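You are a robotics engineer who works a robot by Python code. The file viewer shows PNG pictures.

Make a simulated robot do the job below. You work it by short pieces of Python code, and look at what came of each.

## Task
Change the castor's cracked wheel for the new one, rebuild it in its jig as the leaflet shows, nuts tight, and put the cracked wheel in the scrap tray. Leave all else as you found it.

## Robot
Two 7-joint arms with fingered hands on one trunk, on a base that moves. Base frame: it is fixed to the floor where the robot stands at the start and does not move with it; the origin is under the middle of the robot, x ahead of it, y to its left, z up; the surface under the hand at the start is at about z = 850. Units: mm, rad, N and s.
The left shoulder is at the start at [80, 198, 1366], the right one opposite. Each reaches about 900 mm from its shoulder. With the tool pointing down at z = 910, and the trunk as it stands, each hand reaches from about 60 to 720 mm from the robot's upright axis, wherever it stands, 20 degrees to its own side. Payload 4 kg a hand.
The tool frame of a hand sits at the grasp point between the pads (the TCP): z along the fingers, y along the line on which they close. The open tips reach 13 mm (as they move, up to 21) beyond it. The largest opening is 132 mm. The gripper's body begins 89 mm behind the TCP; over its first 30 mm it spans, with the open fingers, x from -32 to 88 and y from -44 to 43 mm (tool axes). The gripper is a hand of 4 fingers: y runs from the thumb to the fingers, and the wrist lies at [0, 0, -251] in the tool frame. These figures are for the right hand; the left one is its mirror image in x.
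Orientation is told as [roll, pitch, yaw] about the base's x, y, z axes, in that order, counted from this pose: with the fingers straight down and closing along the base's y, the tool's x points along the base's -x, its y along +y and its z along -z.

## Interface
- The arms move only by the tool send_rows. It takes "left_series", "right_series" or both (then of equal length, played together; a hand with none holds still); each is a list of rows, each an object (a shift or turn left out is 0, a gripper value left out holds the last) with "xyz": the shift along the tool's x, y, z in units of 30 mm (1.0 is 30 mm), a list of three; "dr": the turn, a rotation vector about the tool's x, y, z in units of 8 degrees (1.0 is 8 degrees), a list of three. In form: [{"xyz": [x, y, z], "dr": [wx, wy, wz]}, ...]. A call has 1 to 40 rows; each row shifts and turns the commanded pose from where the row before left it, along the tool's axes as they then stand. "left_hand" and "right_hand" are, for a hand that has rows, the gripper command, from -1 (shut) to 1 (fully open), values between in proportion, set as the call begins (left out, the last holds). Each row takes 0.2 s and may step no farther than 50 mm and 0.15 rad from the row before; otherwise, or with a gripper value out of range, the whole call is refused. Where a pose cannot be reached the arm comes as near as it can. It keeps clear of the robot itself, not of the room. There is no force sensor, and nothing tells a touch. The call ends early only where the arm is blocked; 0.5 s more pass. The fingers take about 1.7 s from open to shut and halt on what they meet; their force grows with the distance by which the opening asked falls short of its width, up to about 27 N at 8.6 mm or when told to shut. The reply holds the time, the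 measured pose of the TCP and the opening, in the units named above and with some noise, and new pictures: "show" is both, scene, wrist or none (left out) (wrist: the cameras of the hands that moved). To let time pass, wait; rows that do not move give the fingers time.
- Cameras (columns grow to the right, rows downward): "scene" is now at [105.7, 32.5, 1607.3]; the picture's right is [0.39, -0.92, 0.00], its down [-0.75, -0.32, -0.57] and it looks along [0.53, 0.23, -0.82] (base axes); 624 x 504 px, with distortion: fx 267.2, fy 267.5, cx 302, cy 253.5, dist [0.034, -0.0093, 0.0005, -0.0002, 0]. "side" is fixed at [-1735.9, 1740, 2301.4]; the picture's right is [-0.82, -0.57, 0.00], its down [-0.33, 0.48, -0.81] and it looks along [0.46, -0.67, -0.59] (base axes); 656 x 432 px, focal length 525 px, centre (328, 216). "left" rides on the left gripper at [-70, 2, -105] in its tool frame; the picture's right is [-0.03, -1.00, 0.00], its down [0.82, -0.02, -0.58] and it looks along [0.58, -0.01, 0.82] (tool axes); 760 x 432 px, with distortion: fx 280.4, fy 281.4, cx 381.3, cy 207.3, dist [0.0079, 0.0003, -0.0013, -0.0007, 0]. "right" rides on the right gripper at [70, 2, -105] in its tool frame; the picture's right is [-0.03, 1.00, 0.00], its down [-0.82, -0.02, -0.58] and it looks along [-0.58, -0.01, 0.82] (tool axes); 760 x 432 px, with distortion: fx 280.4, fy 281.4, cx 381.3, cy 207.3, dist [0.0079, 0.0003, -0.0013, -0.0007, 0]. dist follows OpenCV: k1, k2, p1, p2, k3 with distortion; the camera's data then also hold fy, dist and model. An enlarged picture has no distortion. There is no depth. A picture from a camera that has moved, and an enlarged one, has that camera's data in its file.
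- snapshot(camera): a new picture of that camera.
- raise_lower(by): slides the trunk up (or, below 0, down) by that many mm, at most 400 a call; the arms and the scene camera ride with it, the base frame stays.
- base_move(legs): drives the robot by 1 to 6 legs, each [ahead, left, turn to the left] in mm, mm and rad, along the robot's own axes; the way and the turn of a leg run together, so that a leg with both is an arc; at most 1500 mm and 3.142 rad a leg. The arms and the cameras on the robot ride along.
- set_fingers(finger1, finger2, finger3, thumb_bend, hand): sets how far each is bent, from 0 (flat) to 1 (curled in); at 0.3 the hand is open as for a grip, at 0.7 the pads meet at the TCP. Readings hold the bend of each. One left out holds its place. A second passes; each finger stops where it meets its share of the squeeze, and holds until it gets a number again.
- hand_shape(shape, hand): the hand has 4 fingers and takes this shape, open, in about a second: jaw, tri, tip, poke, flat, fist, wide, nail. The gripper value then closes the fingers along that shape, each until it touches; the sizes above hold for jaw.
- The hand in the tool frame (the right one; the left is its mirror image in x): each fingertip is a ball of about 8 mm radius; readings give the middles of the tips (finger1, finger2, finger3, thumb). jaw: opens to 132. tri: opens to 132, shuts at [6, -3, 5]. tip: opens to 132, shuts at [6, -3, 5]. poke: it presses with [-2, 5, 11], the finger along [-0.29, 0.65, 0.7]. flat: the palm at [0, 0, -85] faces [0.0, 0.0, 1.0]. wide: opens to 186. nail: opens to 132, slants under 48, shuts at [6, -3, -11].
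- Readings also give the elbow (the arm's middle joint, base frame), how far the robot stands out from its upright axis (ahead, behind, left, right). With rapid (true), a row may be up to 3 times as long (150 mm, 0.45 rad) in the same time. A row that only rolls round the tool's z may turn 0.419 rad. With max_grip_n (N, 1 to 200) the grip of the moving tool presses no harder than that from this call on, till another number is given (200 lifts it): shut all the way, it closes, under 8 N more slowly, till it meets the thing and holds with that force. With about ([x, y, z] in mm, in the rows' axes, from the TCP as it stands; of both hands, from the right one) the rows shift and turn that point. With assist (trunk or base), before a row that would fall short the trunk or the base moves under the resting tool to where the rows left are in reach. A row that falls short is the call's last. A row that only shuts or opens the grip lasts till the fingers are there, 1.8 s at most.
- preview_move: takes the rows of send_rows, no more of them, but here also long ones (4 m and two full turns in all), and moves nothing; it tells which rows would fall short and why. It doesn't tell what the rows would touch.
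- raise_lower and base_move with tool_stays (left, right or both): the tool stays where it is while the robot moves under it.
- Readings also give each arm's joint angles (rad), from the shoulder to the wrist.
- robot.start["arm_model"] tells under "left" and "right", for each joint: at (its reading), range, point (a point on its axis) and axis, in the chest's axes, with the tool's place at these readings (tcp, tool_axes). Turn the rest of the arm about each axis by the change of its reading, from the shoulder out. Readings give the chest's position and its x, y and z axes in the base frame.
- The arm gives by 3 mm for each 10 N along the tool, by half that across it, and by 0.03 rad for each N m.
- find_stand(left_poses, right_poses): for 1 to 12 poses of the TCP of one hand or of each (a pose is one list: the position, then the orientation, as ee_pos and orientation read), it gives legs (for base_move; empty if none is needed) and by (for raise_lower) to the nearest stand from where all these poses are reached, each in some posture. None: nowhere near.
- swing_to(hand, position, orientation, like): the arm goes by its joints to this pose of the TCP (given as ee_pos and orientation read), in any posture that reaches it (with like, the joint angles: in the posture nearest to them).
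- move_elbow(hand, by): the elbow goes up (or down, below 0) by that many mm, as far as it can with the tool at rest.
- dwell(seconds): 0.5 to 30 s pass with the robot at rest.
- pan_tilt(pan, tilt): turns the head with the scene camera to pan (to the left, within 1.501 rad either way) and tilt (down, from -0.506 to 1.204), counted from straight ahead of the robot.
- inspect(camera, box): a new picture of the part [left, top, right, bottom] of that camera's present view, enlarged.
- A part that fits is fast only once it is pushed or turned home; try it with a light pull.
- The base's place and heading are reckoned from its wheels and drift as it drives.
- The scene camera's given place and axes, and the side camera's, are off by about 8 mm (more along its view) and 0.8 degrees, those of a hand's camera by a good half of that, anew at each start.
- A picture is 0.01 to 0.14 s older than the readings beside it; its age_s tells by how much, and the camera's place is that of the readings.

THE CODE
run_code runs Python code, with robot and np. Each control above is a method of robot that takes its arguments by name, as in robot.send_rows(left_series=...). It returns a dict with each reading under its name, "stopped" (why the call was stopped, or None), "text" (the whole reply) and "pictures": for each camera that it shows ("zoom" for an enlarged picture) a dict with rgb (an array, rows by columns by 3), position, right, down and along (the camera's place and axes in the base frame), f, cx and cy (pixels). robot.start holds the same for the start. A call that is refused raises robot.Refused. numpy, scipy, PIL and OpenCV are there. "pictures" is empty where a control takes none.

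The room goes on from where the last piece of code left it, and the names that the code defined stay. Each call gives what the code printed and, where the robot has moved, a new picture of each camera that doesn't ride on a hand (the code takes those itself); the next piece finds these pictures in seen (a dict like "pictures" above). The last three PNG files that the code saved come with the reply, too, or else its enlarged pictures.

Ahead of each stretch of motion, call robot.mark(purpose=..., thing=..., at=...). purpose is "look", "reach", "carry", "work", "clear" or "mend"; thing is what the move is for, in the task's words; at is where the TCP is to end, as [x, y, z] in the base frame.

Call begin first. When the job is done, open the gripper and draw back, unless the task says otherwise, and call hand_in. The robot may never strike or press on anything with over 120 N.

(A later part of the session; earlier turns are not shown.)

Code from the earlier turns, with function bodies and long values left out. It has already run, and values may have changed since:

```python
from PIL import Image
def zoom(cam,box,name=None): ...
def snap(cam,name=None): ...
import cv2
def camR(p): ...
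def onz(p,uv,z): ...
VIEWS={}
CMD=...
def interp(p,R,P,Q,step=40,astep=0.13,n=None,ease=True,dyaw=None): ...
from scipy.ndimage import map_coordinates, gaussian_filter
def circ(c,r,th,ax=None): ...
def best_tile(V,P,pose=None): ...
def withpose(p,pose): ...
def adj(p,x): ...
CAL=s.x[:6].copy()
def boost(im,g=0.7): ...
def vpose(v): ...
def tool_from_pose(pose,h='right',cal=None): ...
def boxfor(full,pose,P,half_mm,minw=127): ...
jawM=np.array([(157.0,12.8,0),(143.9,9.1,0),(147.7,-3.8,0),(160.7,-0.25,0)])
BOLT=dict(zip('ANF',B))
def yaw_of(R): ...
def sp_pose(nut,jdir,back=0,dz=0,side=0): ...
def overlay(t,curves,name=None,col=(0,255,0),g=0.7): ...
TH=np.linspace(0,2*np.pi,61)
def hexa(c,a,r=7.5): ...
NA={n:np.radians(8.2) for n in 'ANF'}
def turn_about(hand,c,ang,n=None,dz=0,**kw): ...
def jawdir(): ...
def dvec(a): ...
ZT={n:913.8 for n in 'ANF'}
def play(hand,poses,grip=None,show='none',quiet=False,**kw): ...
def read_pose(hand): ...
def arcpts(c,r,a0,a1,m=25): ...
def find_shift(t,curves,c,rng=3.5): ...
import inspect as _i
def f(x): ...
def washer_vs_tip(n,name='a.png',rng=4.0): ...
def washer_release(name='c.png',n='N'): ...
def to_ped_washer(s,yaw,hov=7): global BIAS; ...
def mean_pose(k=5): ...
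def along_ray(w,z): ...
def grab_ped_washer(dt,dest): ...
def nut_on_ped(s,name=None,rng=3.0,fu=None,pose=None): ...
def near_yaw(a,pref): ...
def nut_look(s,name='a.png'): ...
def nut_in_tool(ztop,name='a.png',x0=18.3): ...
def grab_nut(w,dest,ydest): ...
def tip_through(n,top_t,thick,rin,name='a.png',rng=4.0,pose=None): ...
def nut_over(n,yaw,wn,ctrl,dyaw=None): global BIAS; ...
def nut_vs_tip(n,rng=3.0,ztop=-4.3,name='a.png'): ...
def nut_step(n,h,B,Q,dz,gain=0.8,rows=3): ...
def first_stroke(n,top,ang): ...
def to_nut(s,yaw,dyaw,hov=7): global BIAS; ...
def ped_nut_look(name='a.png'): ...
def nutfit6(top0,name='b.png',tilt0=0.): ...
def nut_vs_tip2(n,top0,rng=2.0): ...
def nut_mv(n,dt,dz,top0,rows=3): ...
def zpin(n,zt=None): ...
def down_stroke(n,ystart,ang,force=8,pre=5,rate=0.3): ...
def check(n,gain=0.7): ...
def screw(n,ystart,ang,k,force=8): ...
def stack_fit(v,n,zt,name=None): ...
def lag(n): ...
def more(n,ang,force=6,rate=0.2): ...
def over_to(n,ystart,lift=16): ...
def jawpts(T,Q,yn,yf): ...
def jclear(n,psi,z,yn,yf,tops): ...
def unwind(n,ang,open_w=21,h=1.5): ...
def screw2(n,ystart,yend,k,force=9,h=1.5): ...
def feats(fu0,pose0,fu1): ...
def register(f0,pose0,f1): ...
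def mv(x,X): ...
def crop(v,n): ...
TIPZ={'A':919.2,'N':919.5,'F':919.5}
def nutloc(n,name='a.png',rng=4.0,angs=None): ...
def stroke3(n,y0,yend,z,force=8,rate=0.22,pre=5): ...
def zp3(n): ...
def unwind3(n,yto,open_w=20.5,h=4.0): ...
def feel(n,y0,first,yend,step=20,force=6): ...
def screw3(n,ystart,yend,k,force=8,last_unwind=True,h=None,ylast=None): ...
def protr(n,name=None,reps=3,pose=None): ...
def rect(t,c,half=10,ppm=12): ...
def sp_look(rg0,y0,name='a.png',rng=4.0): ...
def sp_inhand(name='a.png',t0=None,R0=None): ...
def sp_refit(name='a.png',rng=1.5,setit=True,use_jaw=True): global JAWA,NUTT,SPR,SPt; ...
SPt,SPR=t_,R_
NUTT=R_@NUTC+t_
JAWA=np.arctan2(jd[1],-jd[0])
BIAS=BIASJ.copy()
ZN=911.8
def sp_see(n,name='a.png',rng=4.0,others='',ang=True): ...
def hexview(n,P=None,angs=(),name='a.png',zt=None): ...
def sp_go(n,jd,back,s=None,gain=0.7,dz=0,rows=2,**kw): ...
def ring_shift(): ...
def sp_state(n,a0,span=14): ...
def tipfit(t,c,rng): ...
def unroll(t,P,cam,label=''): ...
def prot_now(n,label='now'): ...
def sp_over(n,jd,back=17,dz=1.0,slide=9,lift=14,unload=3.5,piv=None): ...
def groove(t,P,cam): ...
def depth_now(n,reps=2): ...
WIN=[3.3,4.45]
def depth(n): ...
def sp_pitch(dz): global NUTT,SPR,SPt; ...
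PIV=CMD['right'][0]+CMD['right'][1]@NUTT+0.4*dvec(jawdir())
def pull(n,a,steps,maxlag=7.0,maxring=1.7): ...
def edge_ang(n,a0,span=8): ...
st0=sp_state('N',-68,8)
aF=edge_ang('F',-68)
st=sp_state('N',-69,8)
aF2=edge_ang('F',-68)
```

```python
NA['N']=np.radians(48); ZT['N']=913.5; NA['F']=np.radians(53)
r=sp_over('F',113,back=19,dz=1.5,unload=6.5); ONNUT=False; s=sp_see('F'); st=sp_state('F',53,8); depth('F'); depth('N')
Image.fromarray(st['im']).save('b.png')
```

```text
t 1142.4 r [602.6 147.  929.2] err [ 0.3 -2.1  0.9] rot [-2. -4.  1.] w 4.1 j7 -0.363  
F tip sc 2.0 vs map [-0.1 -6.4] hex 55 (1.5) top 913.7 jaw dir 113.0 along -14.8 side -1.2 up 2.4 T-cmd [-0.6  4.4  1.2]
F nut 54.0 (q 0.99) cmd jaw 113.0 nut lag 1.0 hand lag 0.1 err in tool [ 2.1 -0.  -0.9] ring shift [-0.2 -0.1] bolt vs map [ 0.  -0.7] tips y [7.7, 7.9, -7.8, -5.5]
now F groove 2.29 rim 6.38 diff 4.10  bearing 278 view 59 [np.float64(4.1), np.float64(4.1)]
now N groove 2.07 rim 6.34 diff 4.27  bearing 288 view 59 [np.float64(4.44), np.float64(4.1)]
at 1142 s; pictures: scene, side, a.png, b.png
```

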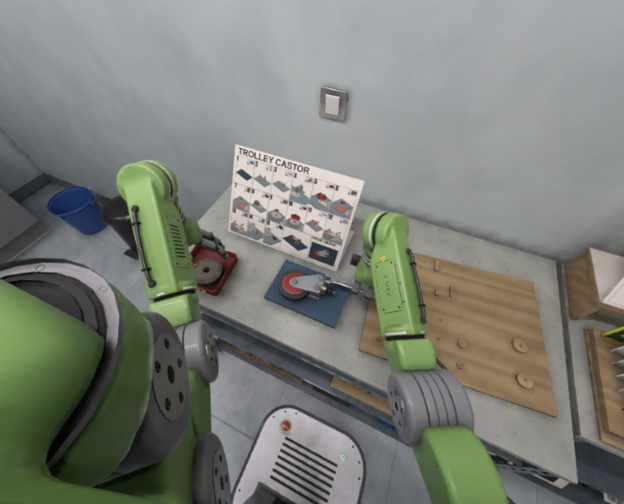

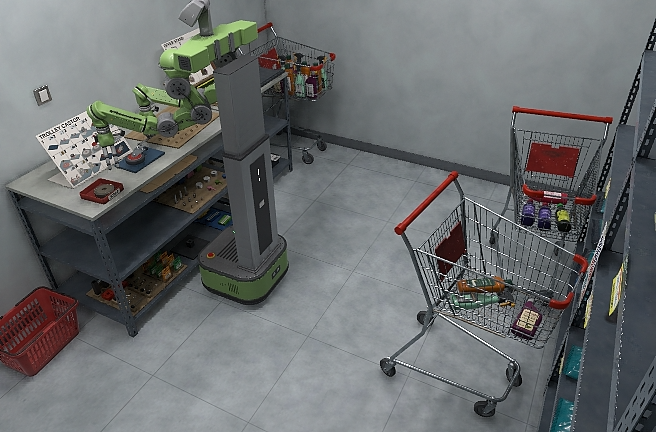

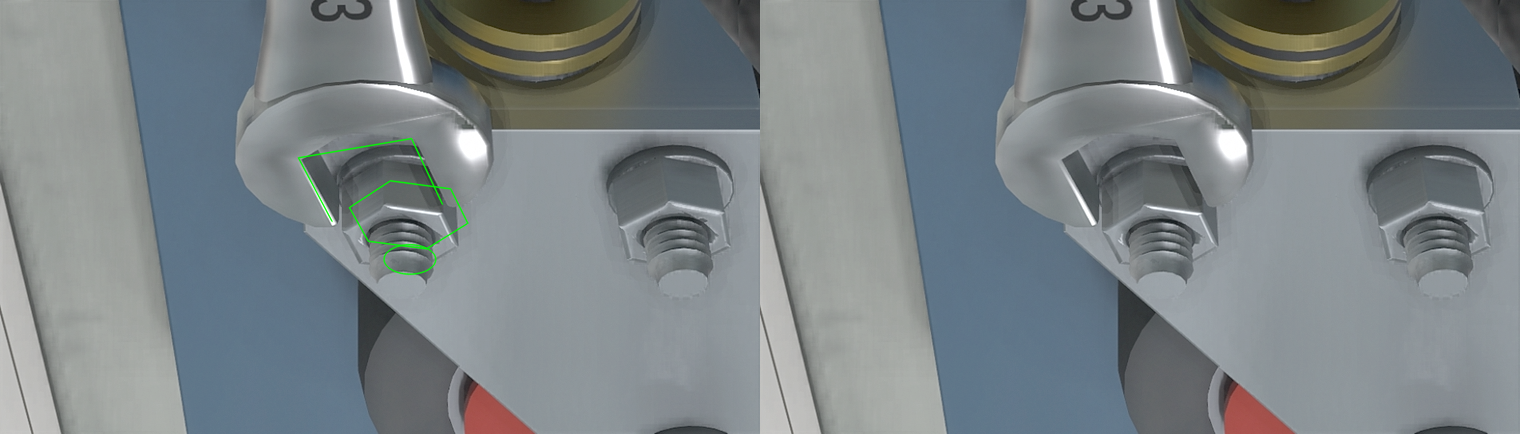

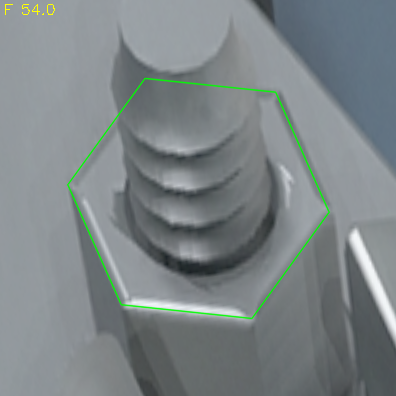

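```python
def sp_see(n,name='a.png',rng=4.5):
    fu=snap('right'); pose=adj(fu,CAL+np.r_[camR(fu).T@BIAS,0,0,0]); T,Q=tool_from_pose(pose); dz=0.5*(read_pose('right')[0][2]-0.5-T[2]); pose=(pose[0]+[0,0,dz],pose[1]); T=T+[0,0,dz]
    c=np.array([*BOLT[n][:2],913.4 if n!='A' else 913.9]); t=withpose(zoom('right',boxfor(fu,pose,0.5*(c+[0,0,6]+T+Q@NUTT),20)),pose); a0=np.degrees(NA[n]); k=np.linspace(0.12,0.88,9)[:,None]; d=pose[0]-c; b=np.degrees(np.arctan2(d[1],d[0]))
    def cvs(c):
        V=hexa(c,np.radians(a0),7.3); near=[i for i in range(6) if abs((a0+30+60*i-b+180)%360-180)<100]
        return [V[i]*(1-k)+V[i+1]*k for i in near]+[arcpts(c,4.35,b-70,b+70,14),circ(c+[0,0,6.1 if n!='A' else 5.3],3.0,TH[::2])]
    uv,sc=find_shift(t,cvs(c),c,rng); P=onz(t,uv,c[2])
    J=(jawM@SPR.T+SPt)@Q.T+T; im=overlay(t,cvs(P)+[J],None,g=0.7)
    if name: Image.fromarray(np.hstack([im,boost(t['rgb'],0.7)])).save(name)
    j=yaw_of(Q)+JAWA; e=T+Q@NUTT-np.r_[P[:2],ZN]; Tt=T+np.r_[(c-P)[:2],0]
    print(n,'sc %.1f'%sc,'vs map',(P-c)[:2].round(1),'jaw dir %.1f'%(np.degrees(j)%360),'along %.1f side %.1f up %.1f'%(e@dvec(j),e@dvec(j+np.pi/2),e[2]),'T-cmd',(Tt-CMD['right'][0]).round(1))
    return dict(T=Tt,Q=Q,e=e,j=j,t=t,P=P,sc=sc)
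NA['F']=np.radians(53.5); s=sp_see('F','b.png')
robot.mark(purpose='work',thing='nut',at=list(sp_pose('F',np.radians(113.5))[0]))
if s['sc']>2 and np.linalg.norm((s['P']-BOLT['F'])[:2])<3:
    r=sp_go('F',113.5,8.5,s,gain=0.6,dz=-0.3,rows=3); s=sp_see('F')
```

```text
F sc 2.3 vs map [ 0.  -0.9] jaw dir 113.0 along -19.8 side 1.0 up 2.4 T-cmd [-0.8 -1.1  1.2]
t 1143.6 r [598.8 157.1 926.1] err [-0.3 -1.9 -0.4] rot [-4. -8. -2.] w 4.1 j7 -0.337  
F sc 2.4 vs map [ 0.6 -1.6] jaw dir 113.3 along -9.1 side -0.1 up -1.3 T-cmd [-0.2 -0.5 -0.5]
at 1144 s; pictures: scene, side, b.png, a.png
```

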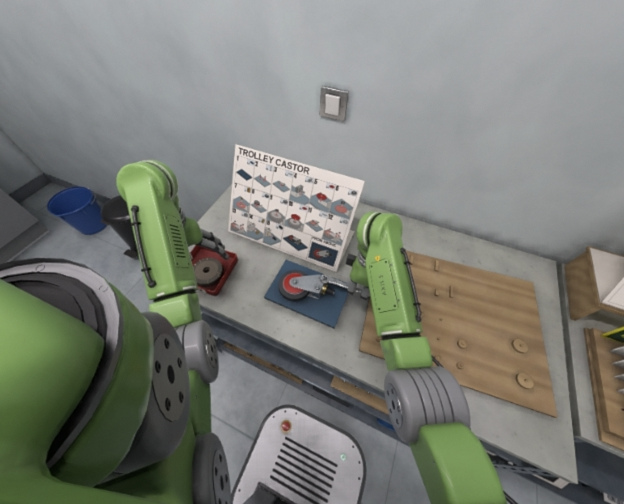

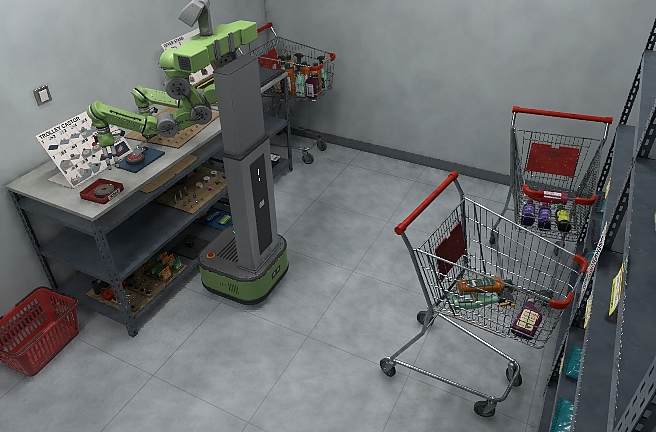

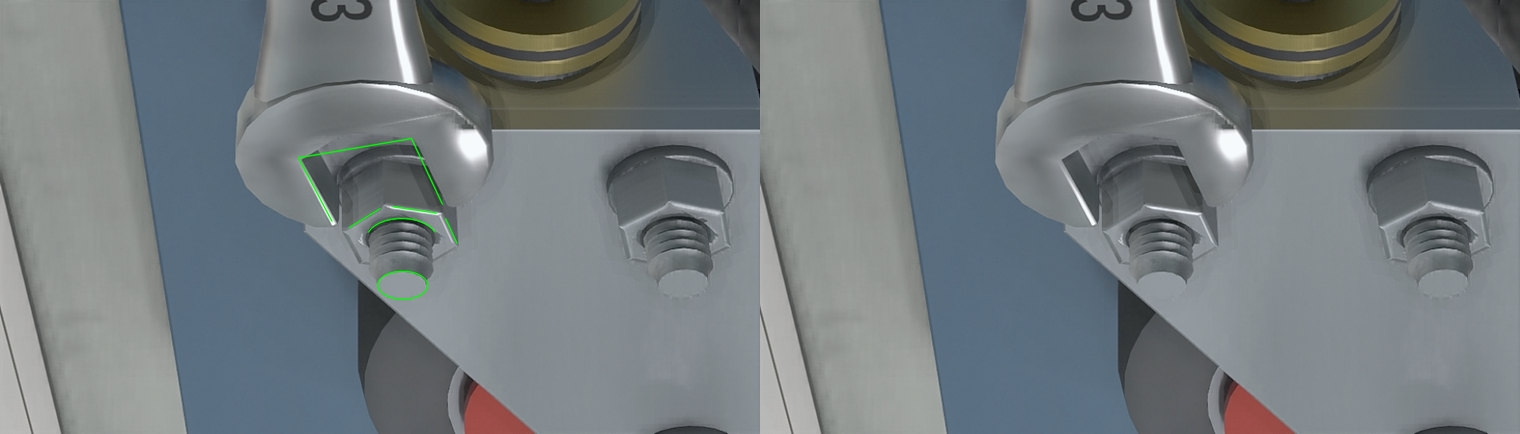

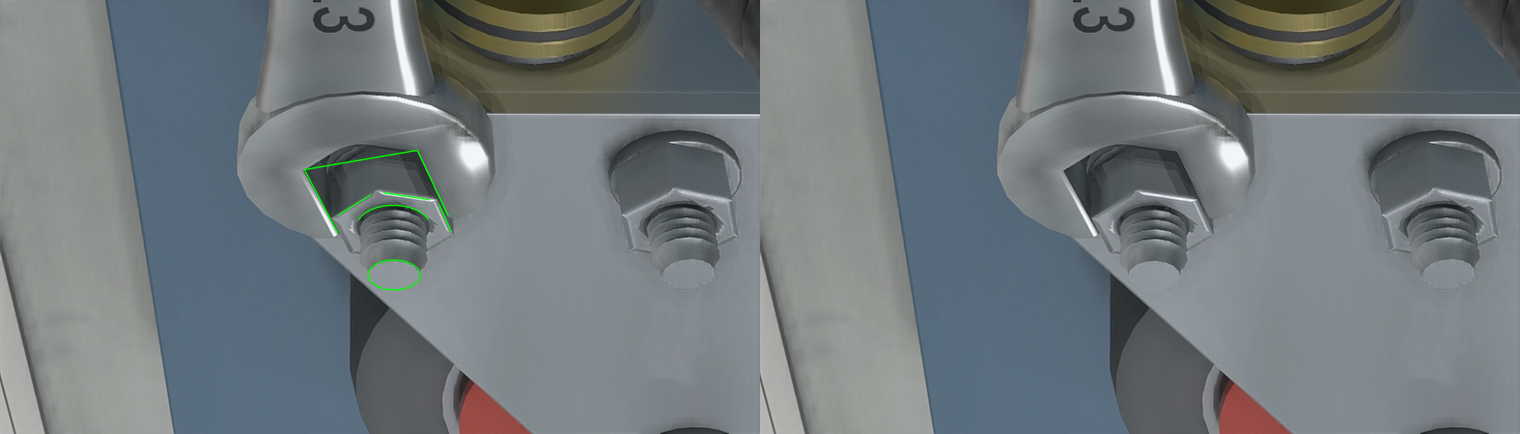

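```python
r=sp_go('F',113.5,1.0,s,gain=0.5,dz=-0.3,rows=3); s=sp_see('F')
```

```text
t 1144.6 r [595.8 165.2 928.1] err [-0.3 -0.6  1.6] rot [-4. -7. -1.] w 4.1 j7 -0.326  
F sc 2.1 vs map [ 1.  -1.3] jaw dir 113.5 along -1.5 side 0.3 up 0.9 T-cmd [-0.2 -0.5  2. ]
at 1145 s; pictures: scene, side, a.png
```

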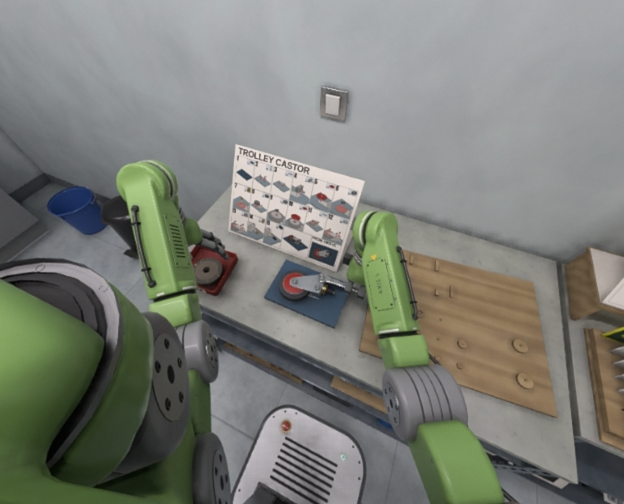

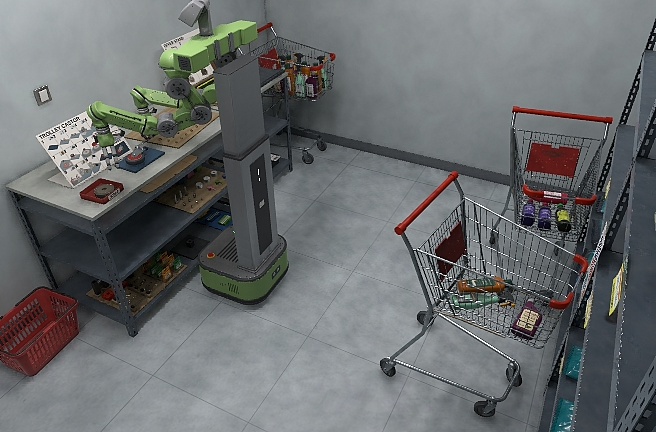

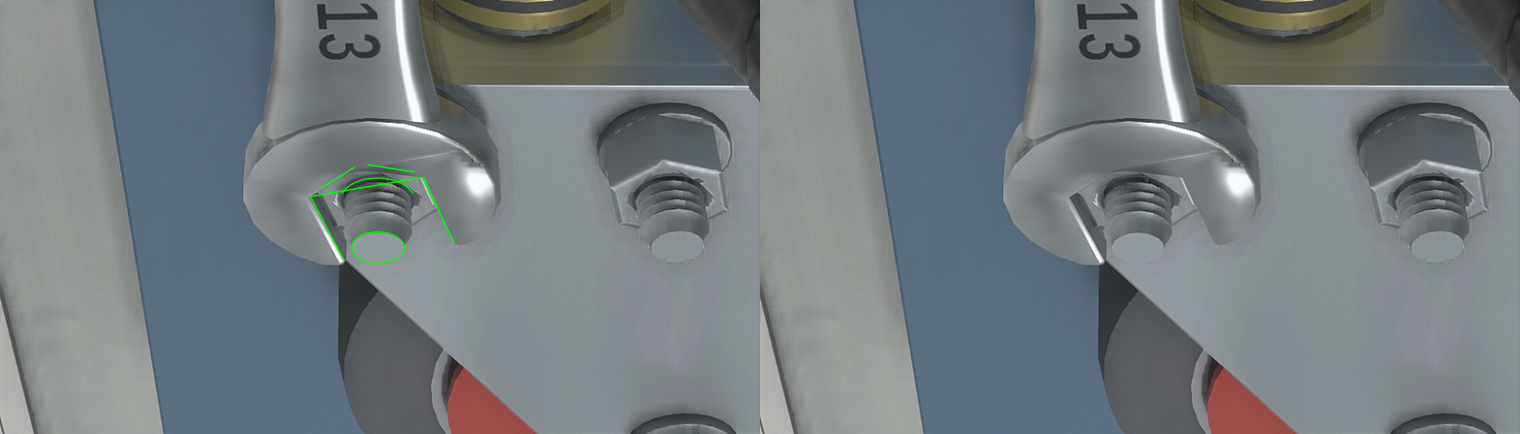

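```python
p,Rc=CMD['right']; P=p+0.7*dvec(jawdir())+[0,0,-1.2]
r=play('right',[(P,Rc),(P,Rc)]); s=sp_see('F','b.png'); st=sp_state('F',53.5,8)
if -2.2<s['e'][2]<0.3 and st['q']>0.8:
    PIV=CMD['right'][0]+CMD['right'][1]@NUTT+0.4*dvec(jawdir())
    st=pull('F',st['a'],[14,12,12,10,9,8],maxlag=6.9,maxring=1.6)
```

```text
t 1145.2 r [596.4 165.6 927.1] err [ 0.6 -0.9  1.8] rot [-2. -6. -3.] w 4.1 j7 -0.323  
F sc 2.4 vs map [-0.5 -1.1] jaw dir 113.4 along -0.7 side 0.2 up -0.4 T-cmd [-0.2 -0.5  1.4]
F nut 54.5 (q 0.97) cmd jaw 113.5 nut lag 1.0 hand lag -0.2 err in tool [ 0.9 -0.4 -1.8] ring shift [-0.2 -0. ] bolt vs map [-0.6 -1.1] tips y [7.7, 7.9, -8.7, -6.2]
F nut 42.5 (q 0.82) cmd jaw 99.5 nut lag 3.0 hand lag 0.1 err in tool [ 1.5  1.2 -3.1] ring shift [-0.2 -0.2] bolt vs map [ 0.1 -0.3] tips y [7.7, 7.9, -8.7, -7.0]
F nut 30.8 (q 0.61) cmd jaw 87.5 nut lag 3.3 hand lag 0.4 err in tool [-0.  -0.7 -1.3] ring shift [-0.2 -0.1] bolt vs map [ 0.8 -1.7] tips y [7.7, 7.9, -8.7, -7.0]
at 1148 s; pictures: scene, side, b.png, a.png
```

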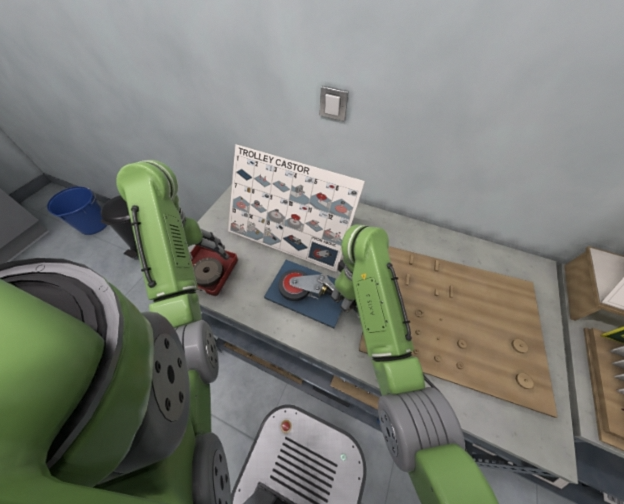

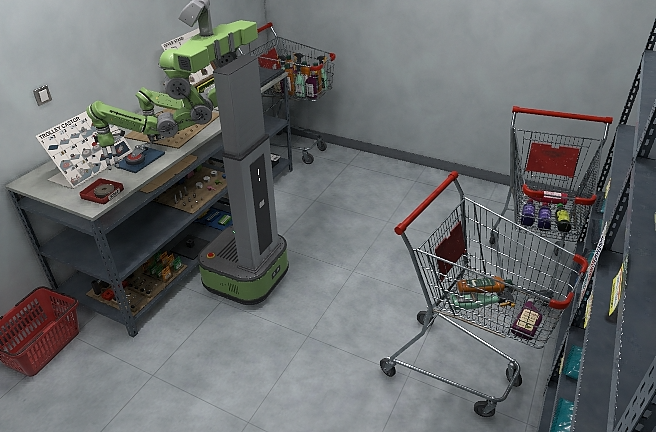

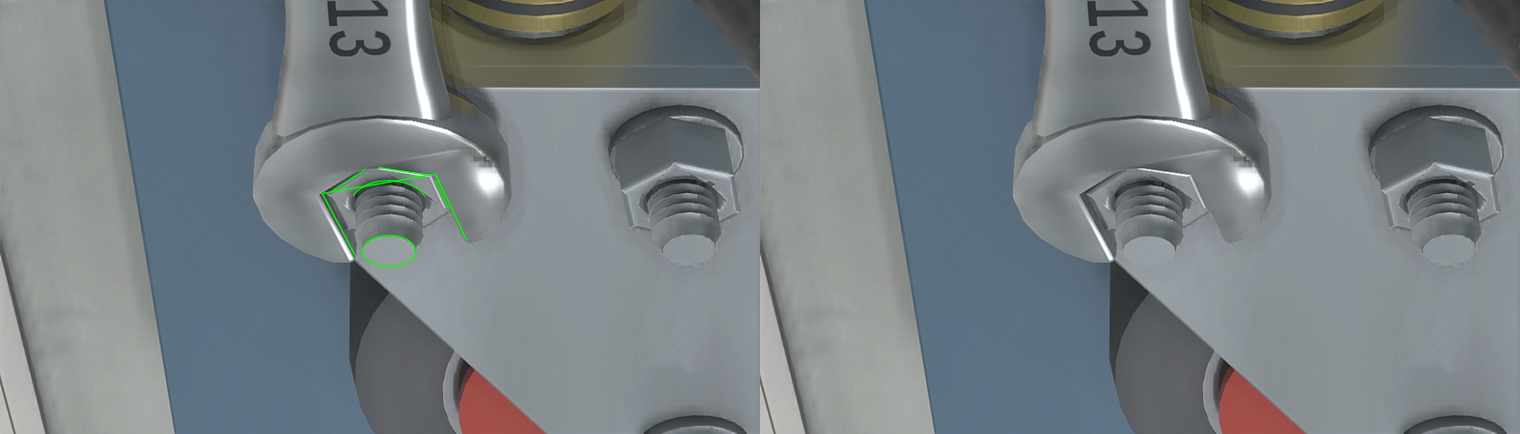

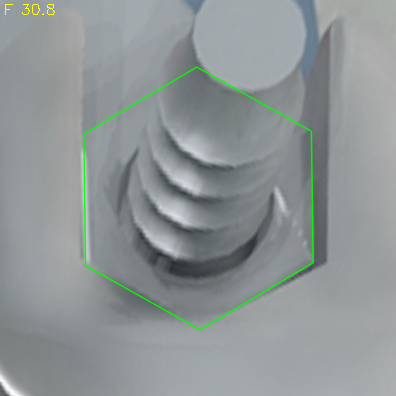

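```python
r=turn_about('right',PIV,-np.radians(12),n=4,dz=-1.3,quiet=True); st=sp_state('F',20,8)
if st['lag']<6.9: st=pull('F',st['a'],[10,9,8],maxlag=6.9,maxring=1.6)
depth('F'); Image.fromarray(boost(zoom('right',[335,255,455,335])['rgb'],0.7)).save('b.png')
```

```text
F nut 19.5 (q 0.70) cmd jaw 75.5 nut lag 4.0 hand lag 0.9 err in tool [ 1.6 -2.1 -2. ] ring shift [-0.2 -0.4] bolt vs map [-0.8 -2.4] tips y [7.7, 7.9, -8.7, -5.7]
F nut 10.8 (q 0.63) cmd jaw 65.5 nut lag 5.2 hand lag 0.9 err in tool [ 1.3 -2.9 -2.4] ring shift [-0.2 -0.6] bolt vs map [ 1.  -2.1] tips y [7.7, 7.9, -7.7, -5.7]
now F groove 2.16 rim 6.34 diff 4.18  bearing 231 view 57 [np.float64(4.18), np.float64(4.18)]
at 1150 s; pictures: scene, side, a.png, b.png
```

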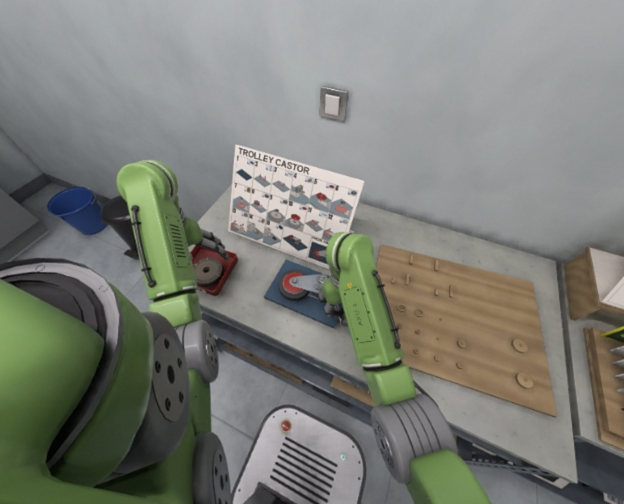

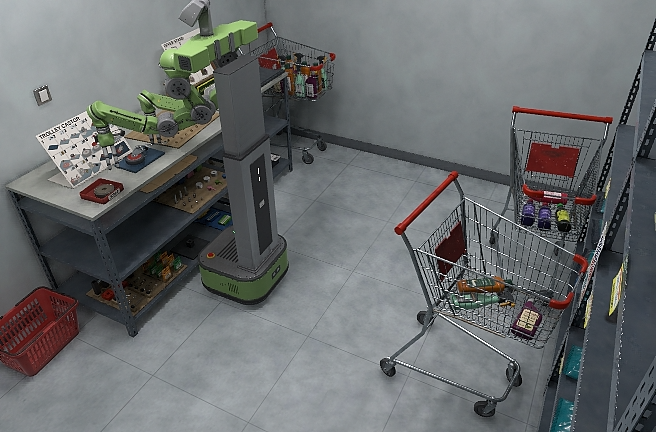

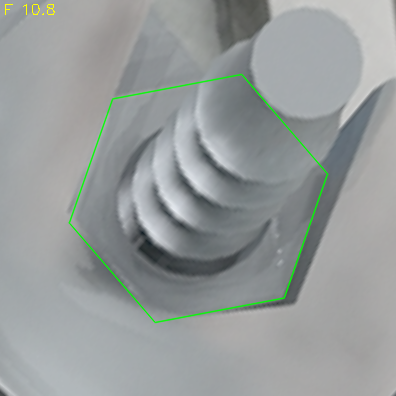

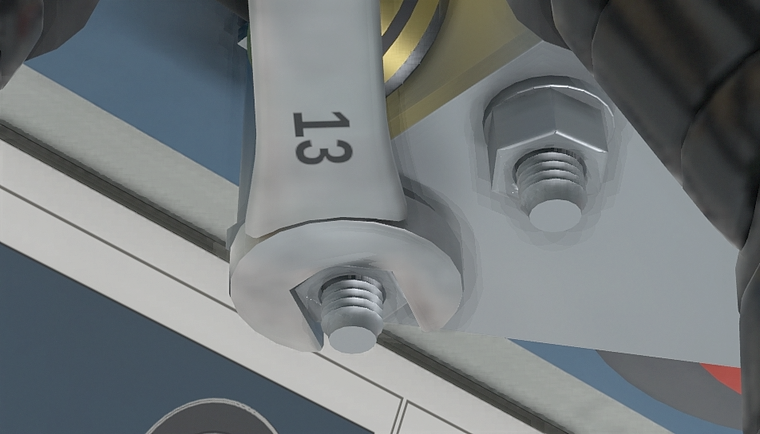

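```python
a=st['a']
for d in (9,8):
    r=turn_about('right',PIV,-np.radians(d),n=3,dz=-0.3,quiet=True); st=sp_state('F',a-d*0.8,6); a=st['a']
    if r['stopped'] or np.abs(st['rs']).max()>1.5 or st['hl']>1.4 or st['lag']>7.2: break
NA['F']=np.radians(a); depth('F'); Image.fromarray(st['im']).save('a.png'); Image.fromarray(boost(zoom('right',[335,255,455,335])['rgb'],0.7)).save('b.png')
```

```text
F nut 0.8 (q 0.78) cmd jaw 56.5 nut lag 4.3 hand lag 0.9 err in tool [ 2.2 -2.8 -2. ] ring shift [-0.1 -0.7] bolt vs map [ 1.1 -1.4] tips y [7.7, 7.9, -7.7, -5.7]
F nut -6.9 (q 0.73) cmd jaw 48.5 nut lag 4.6 hand lag 0.7 err in tool [ 1.4 -2.4 -2.7] ring shift [-0.1 -0.8] bolt vs map [ 0.9 -0.9] tips y [7.7, 7.9, -9.4, -5.7]
now F groove 2.13 rim 6.03 diff 3.89  bearing 214 view 58 [np.float64(3.89), np.float64(3.89)]
at 1152 s; pictures: scene, side, a.png, b.png
```

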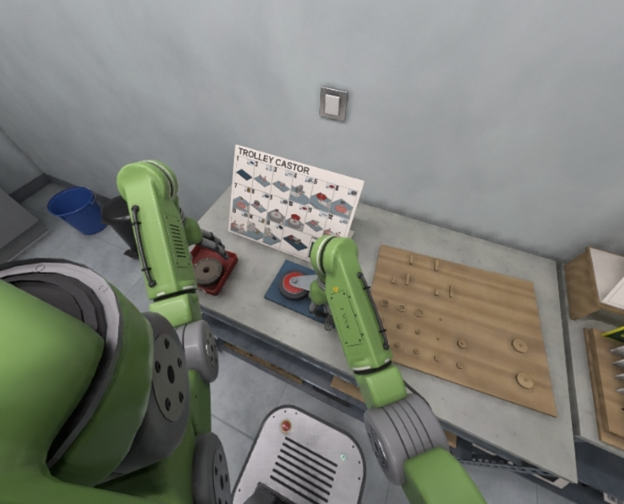

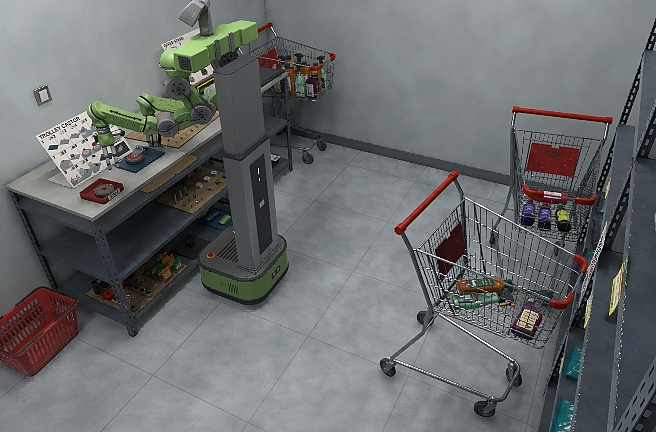

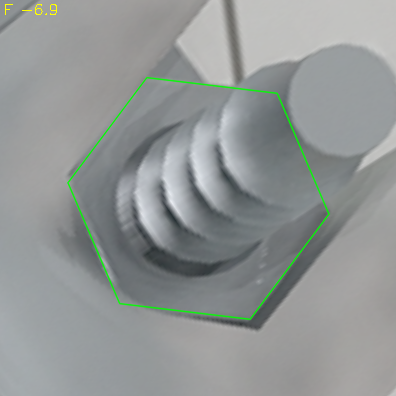

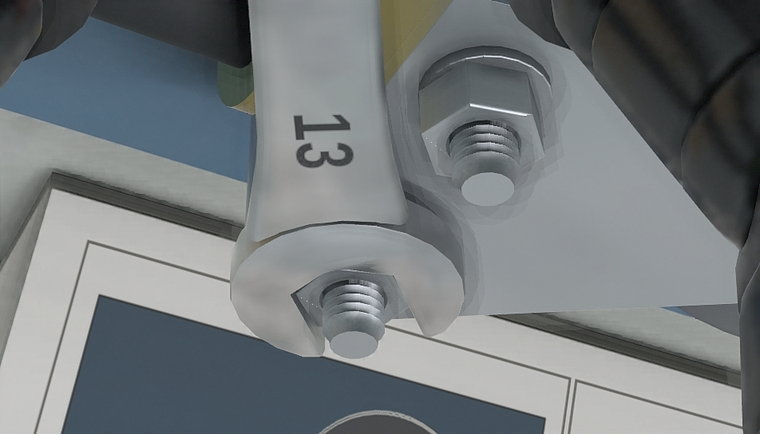

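```python
ZT['F']=913.5
r=sp_over('A',81,back=20,dz=2.5,unload=5.0,lift=16); ONNUT=False; st=sp_state('A',22,10); NA['A']=np.radians(st['a']); s=sp_see('A'); depth('A')
Image.fromarray(st['im']).save('b.png')
```

```text
t 1154.5 r [485.3 213.6 931.5] err [ 1.3 -2.1  2.2] rot [ 0.  0. -1.] w 4.1 j7 0.375  
A nut 30.5 (q 0.89) cmd jaw 81.0 nut lag 9.5 hand lag -0.1 err in tool [ 1.4 -2.  -2.2] ring shift [-0.2 -0.1] bolt vs map [ 0.7 -0.9] tips y [7.7, 7.9, -9.4, -5.3]
A sc 2.8 vs map [ 0.8 -0.8] jaw dir 80.9 along -20.8 side -1.0 up 4.4 T-cmd [ 0.6 -0.9  1.7]
now A groove 2.12 rim 6.02 diff 3.89  bearing 247 view 59 [np.float64(3.89), np.float64(3.89)]
at 1154 s; pictures: scene, side, a.png, b.png
```

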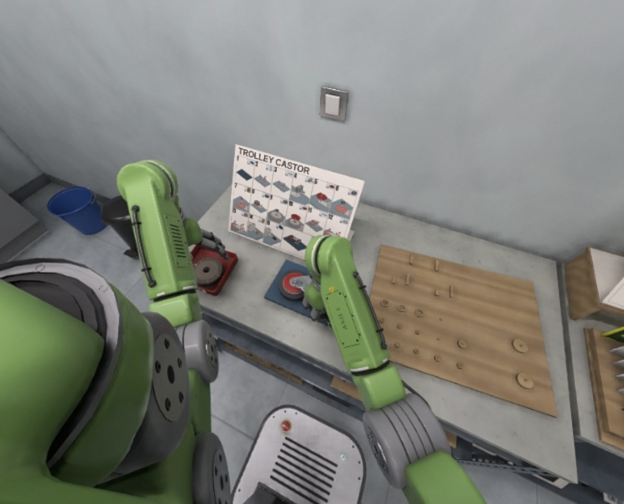

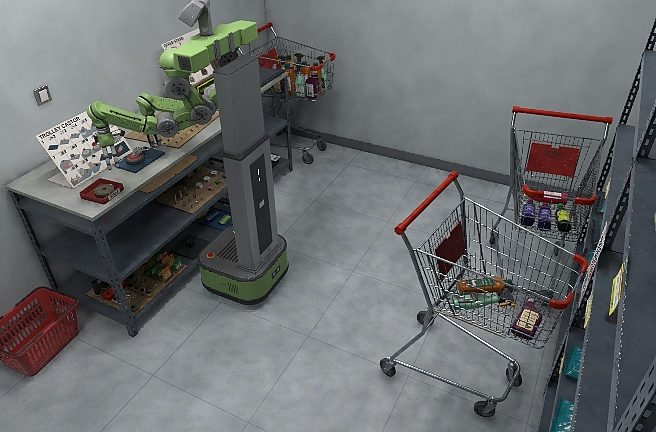

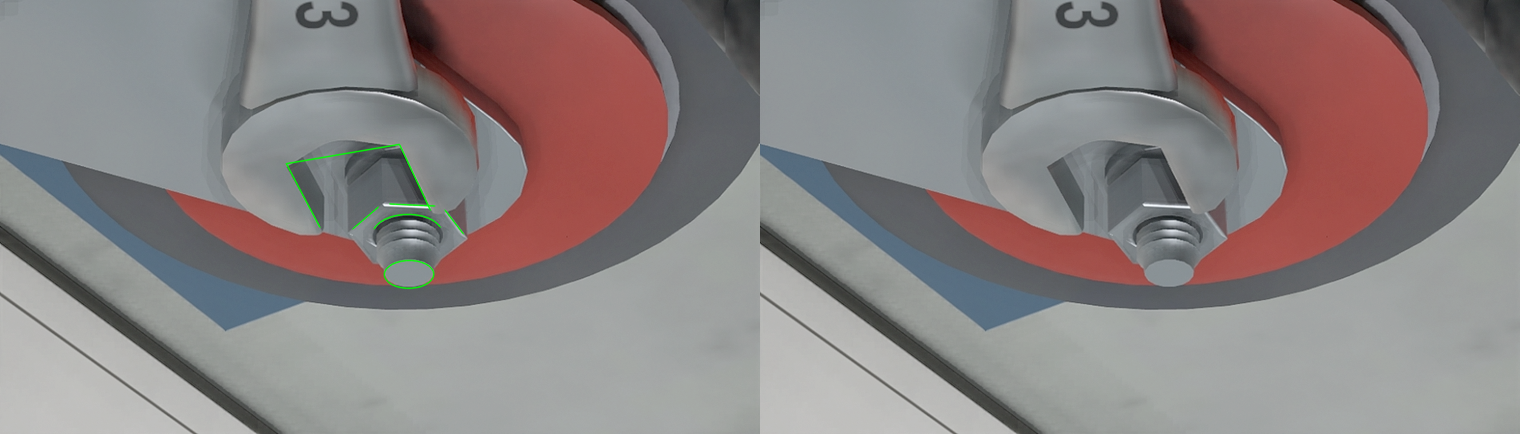

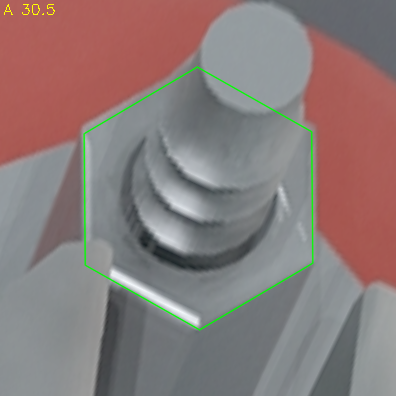

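```python
WIN[:]=[2.1,3.3]
for v in ('v21','v22','v23'):
    ps_=vpose(v); c=np.array([*BOLT['A'][:2],TIPZ['A']]); t=best_tile(VIEWS[v],c,ps_); P,rr,sc=tipfit(t,c,2.0); o=groove(t,P,ps_[0]); print(v,'groove %.2f rim %.2f diff %.2f  bearing %.0f view %.0f'%(o[0],o[1],o[1]-o[0],o[2],o[3]))
depth_now('A')
def depth(n):
    WIN[:]=[3.3,4.6] if n!='A' else [2.1,3.3]; return depth_now(n)
exec(_i.getsource(sp_see).replace("913.4 if n!='A' else 913.9","913.4 if n!='A' else 914.0").replace("6.1 if n!='A' else 5.3","6.1 if n!='A' else 4.8"))
exec(_i.getsource(edge_ang).replace("6.1 if n!='A' else 5.3","6.1 if n!='A' else 4.8")); nut_ang=edge_ang
s=sp_see('A',None)
robot.mark(purpose='work',thing='nut',at=list(sp_pose('A',np.radians(90.5))[0]))
r=sp_go('A',90.5,12,s,gain=0.6,dz=0.0,rows=4); s=sp_see('A')
```

```text
v21 groove 2.14 rim 4.74 diff 2.60  bearing 174 view 57
v22 groove 2.17 rim 4.75 diff 2.58  bearing 175 view 58
v23 groove 2.04 rim 4.67 diff 2.63  bearing 174 view 56
now A groove 2.13 rim 5.02 diff 2.89  bearing 247 view 59 [np.float64(2.89), np.float64(2.88)]
A sc 2.7 vs map [ 0.8 -0.7] jaw dir 80.9 along -20.9 side -1.0 up 4.4 T-cmd [ 0.6 -1.   1.7]
t 1155.6 r [503.9 217.6 927.6] err [ 0.6 -0.6  0.8] rot [ 1. -4.  0.] w 4.1 j7 0.222  
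A sc 2.8 vs map [ 0.4 -1.5] jaw dir 90.6 along -13.1 side -0.1 up 0.8 T-cmd [ 0.1 -1.1  0.7]
at 1156 s; pictures: scene, side, a.png
```

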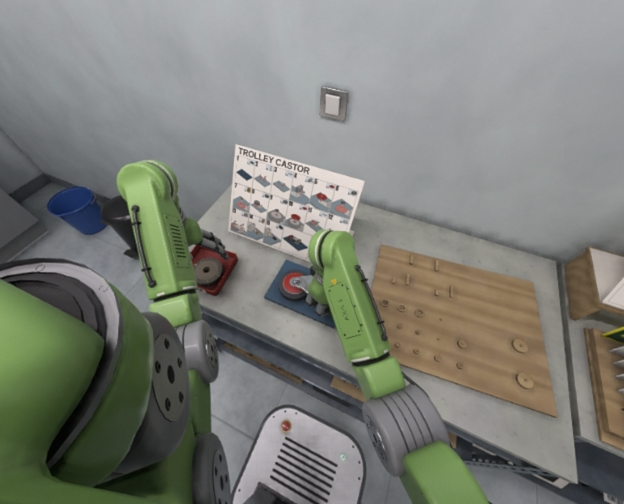

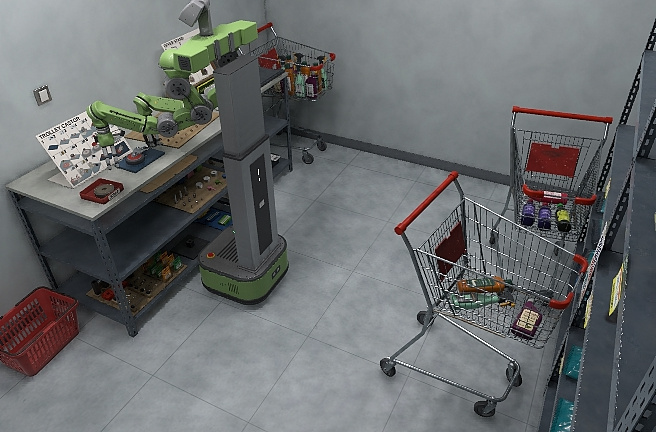

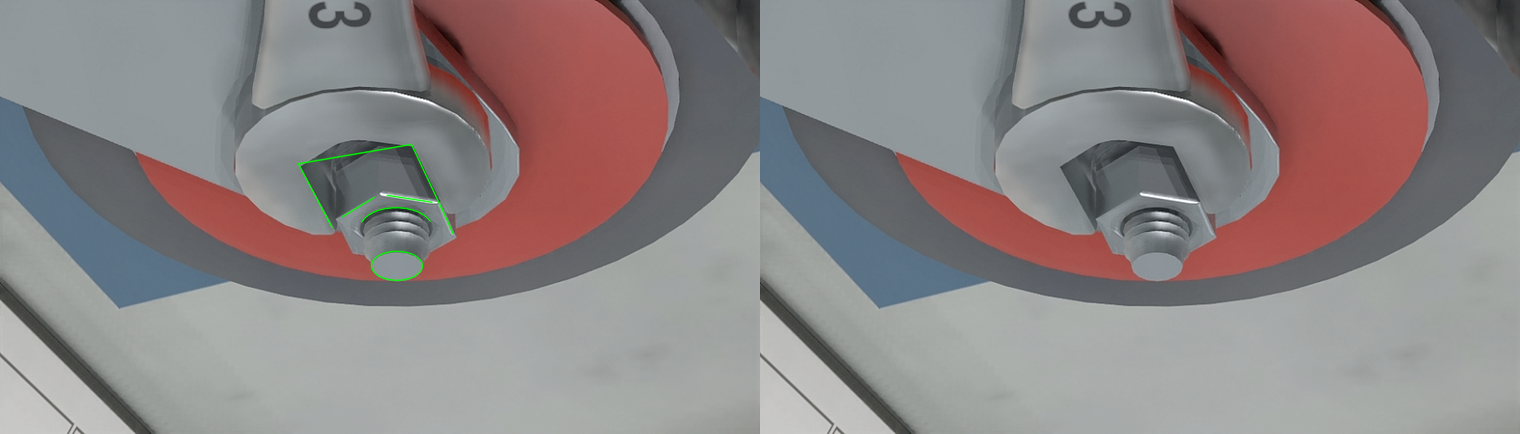

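```python
r=sp_go('A',90.5,6,s,gain=0.6,dz=-0.5,rows=3); s=sp_see('A','b.png')
if abs(s['e']@dvec(s['j']+np.pi/2))<0.9 and -2<s['e'][2]<1.2 and np.linalg.norm((s['P']-BOLT['A'])[:2])<3:
    r=sp_go('A',90.5,0.8,s,gain=0.5,dz=-0.8,rows=3); s=sp_see('A')
```

```text
t 1156.6 r [504.6 223.9 924.7] err [ 1.4 -0.3 -1.6] rot [ 1. -4.  2.] w 4.1 j7 0.241  
A sc 2.7 vs map [ 1.5 -0.1] jaw dir 90.7 along -6.6 side -0.2 up -2.4 T-cmd [ 0.4 -0.6 -2.1]
at 1157 s; pictures: scene, side, b.png
```

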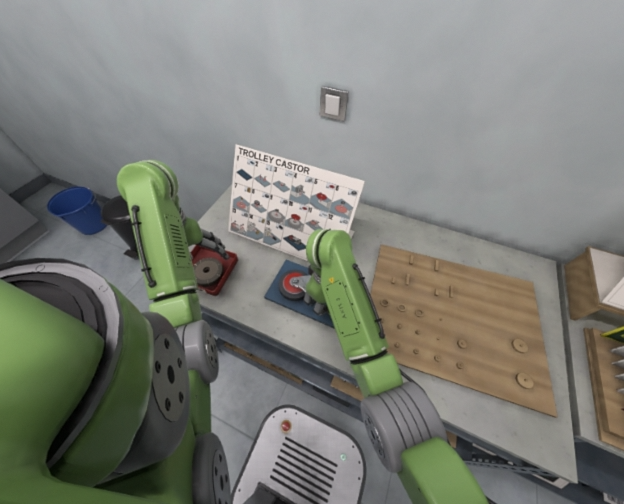

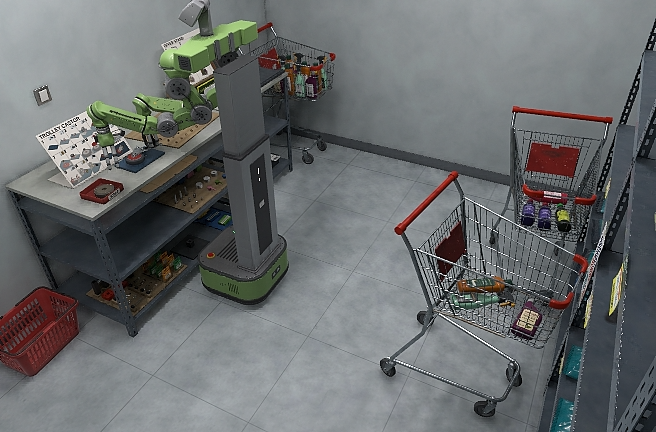

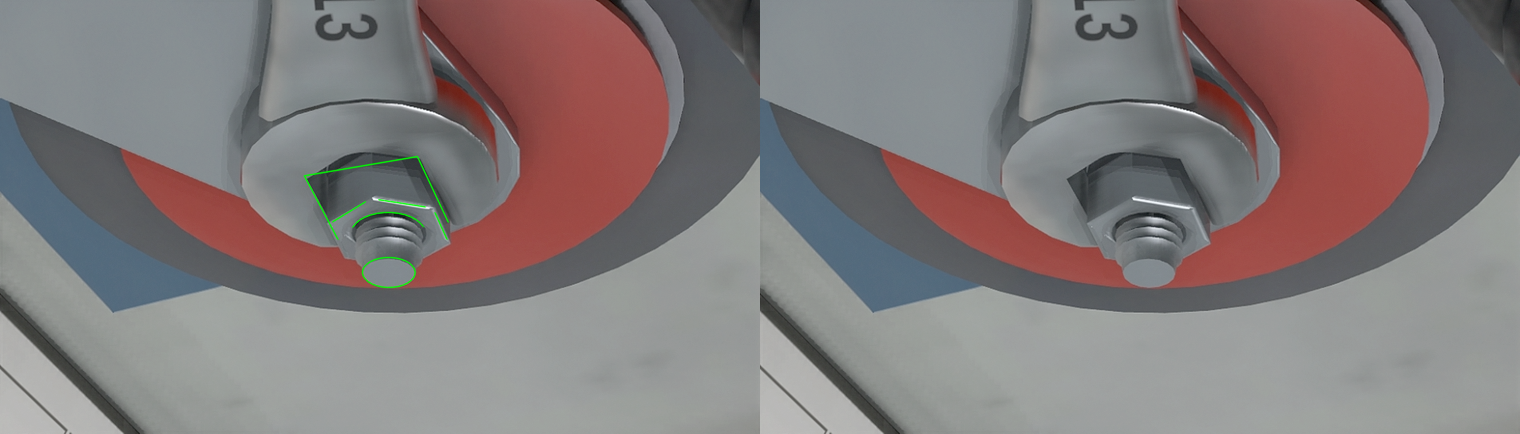

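```python
p,Rc=CMD['right']; d=dvec(jawdir()); P1=p+[0,0,1.0]+0.5*d; P2=p+[0,0,1.0]+5.6*d
r=play('right',[(P1,Rc)]+interp(P1,Rc,P2,Rc,n=3)+[(P2,Rc)]); s=sp_see('A'); st=sp_state('A',30.5,8)
```

```text
t 1157.8 r [503.3 229.3 927. ] err [ 0.1 -0.5 -0.3] rot [ 1. -4.  0.] w 4.1 j7 0.262  
A sc 2.8 vs map [1.  2.1] jaw dir 90.6 along -2.9 side 0.5 up 0.3 T-cmd [-0.4 -2.6 -0.4]
A nut 30.2 (q 0.99) cmd jaw 90.5 nut lag -0.2 hand lag 0.0 err in tool [ 0.5 -0.2  0.3] ring shift [-0.2 -0.1] bolt vs map [1.1 2.2] tips y [7.7, 7.9, -9.4, -5.3]
at 1158 s; pictures: scene, side, a.png
```

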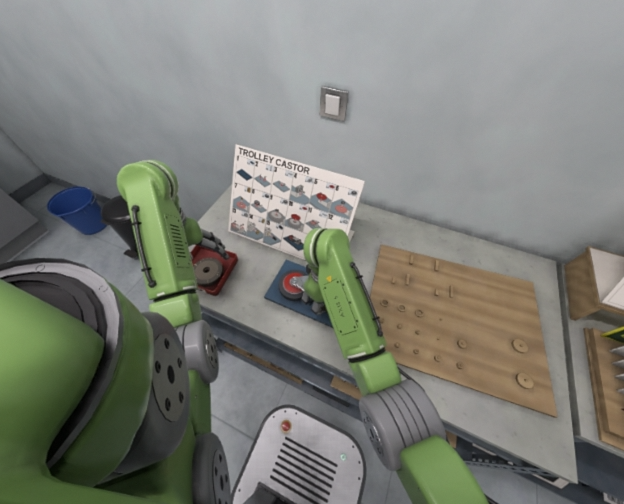

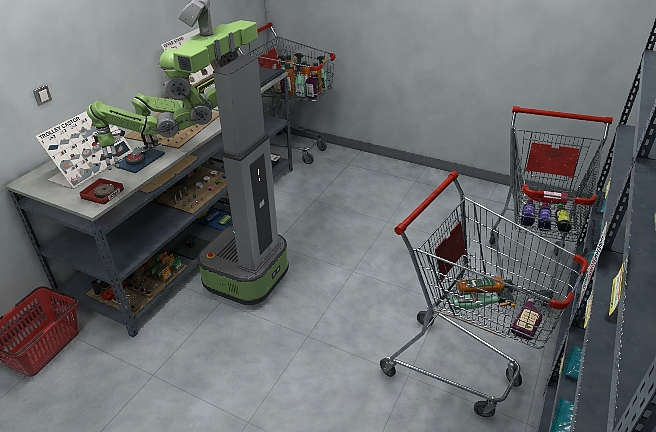

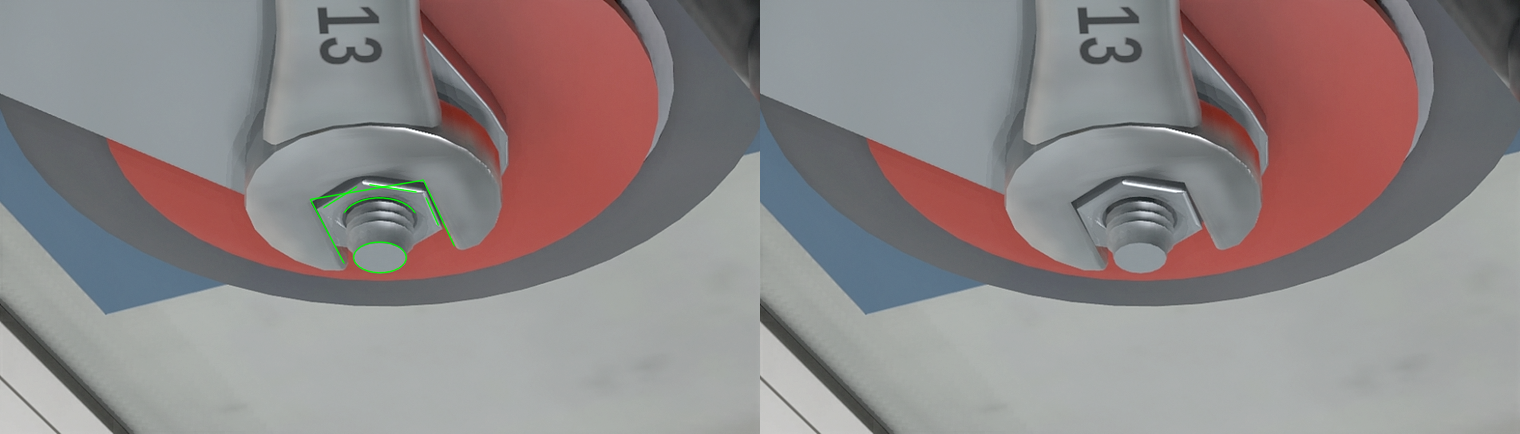

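```python
def pull(n,a,steps,maxlag=7.0,maxring=1.4,ref=0.):
    for d in steps:
        r=turn_about('right',PIV,-np.radians(d),n=max(2,int(np.ceil(d/3.5))),quiet=True); st=sp_state(n,a-d*0.8,6); a=st['a']
        if r['stopped'] or st['lag']>maxlag or np.abs(st['rs']).max()>maxring or np.linalg.norm(st['off']-[0.2,-0.6])>3.6 or st['hl']>1.4: break
    NA[n]=np.radians(a); Image.fromarray(st['im']).save('a.png'); return st
PIV=CMD['right'][0]+CMD['right'][1]@NUTT+0.9*dvec(jawdir())
st=pull('A',30.2,[15,15,14,12,10,10]); depth('A')
Image.fromarray(boost(zoom('right',[320,262,450,345])['rgb'],0.7)).save('b.png')
```

```text
A nut 19.9 (q 0.99) cmd jaw 75.5 nut lag 4.5 hand lag 0.1 err in tool [0.3 0.2 0.9] ring shift [-0.2 -0.2] bolt vs map [ 1.2 -0.5] tips y [7.7, 7.9, -9.4, -5.3]
A nut 4.9 (q 0.99) cmd jaw 60.5 nut lag 4.5 hand lag 0.1 err in tool [0.2 0.3 0.9] ring shift [-0.2 -0.3] bolt vs map [ 1.2 -0.5] tips y [7.7, 7.9, -9.4, -5.5]
A nut -9.0 (q 0.99) cmd jaw 46.5 nut lag 4.5 hand lag -0.1 err in tool [-0.1  0.9 -0.5] ring shift [-0.2 -0.2] bolt vs map [ 0.4 -1.2] tips y [7.7, 7.9, -9.4, -6.3]
A nut -24.6 (q 0.78) cmd jaw 34.5 nut lag 0.9 hand lag -0.5 err in tool [1.5 0.9 1.2] ring shift [-0.1  0.1] bolt vs map [ 0.7 -1. ] tips y [7.7, 7.9, -9.4, -6.3]
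A nut -32.6 (q 0.99) cmd jaw 24.5 nut lag 2.9 hand lag -0.1 err in tool [-0.8  1.3  0.9] ring shift [-0.1 -0. ] bolt vs map [1.2 0.4] tips y [7.7, 7.9, -9.4, -6.3]
A nut -41.4 (q 0.99) cmd jaw 14.5 nut lag 4.1 hand lag 0.1 err in tool [-0.   0.2  0.2] ring shift [-0.2 -0. ] bolt vs map [2.5 0. ] tips y [7.7, 7.9, -9.4, -6.3]
now A groove 2.08 rim 4.97 diff 2.89  bearing 179 view 57 [np.float64(2.89), np.float64(2.89)]
at 1165 s; pictures: scene, side, a.png, b.png
```

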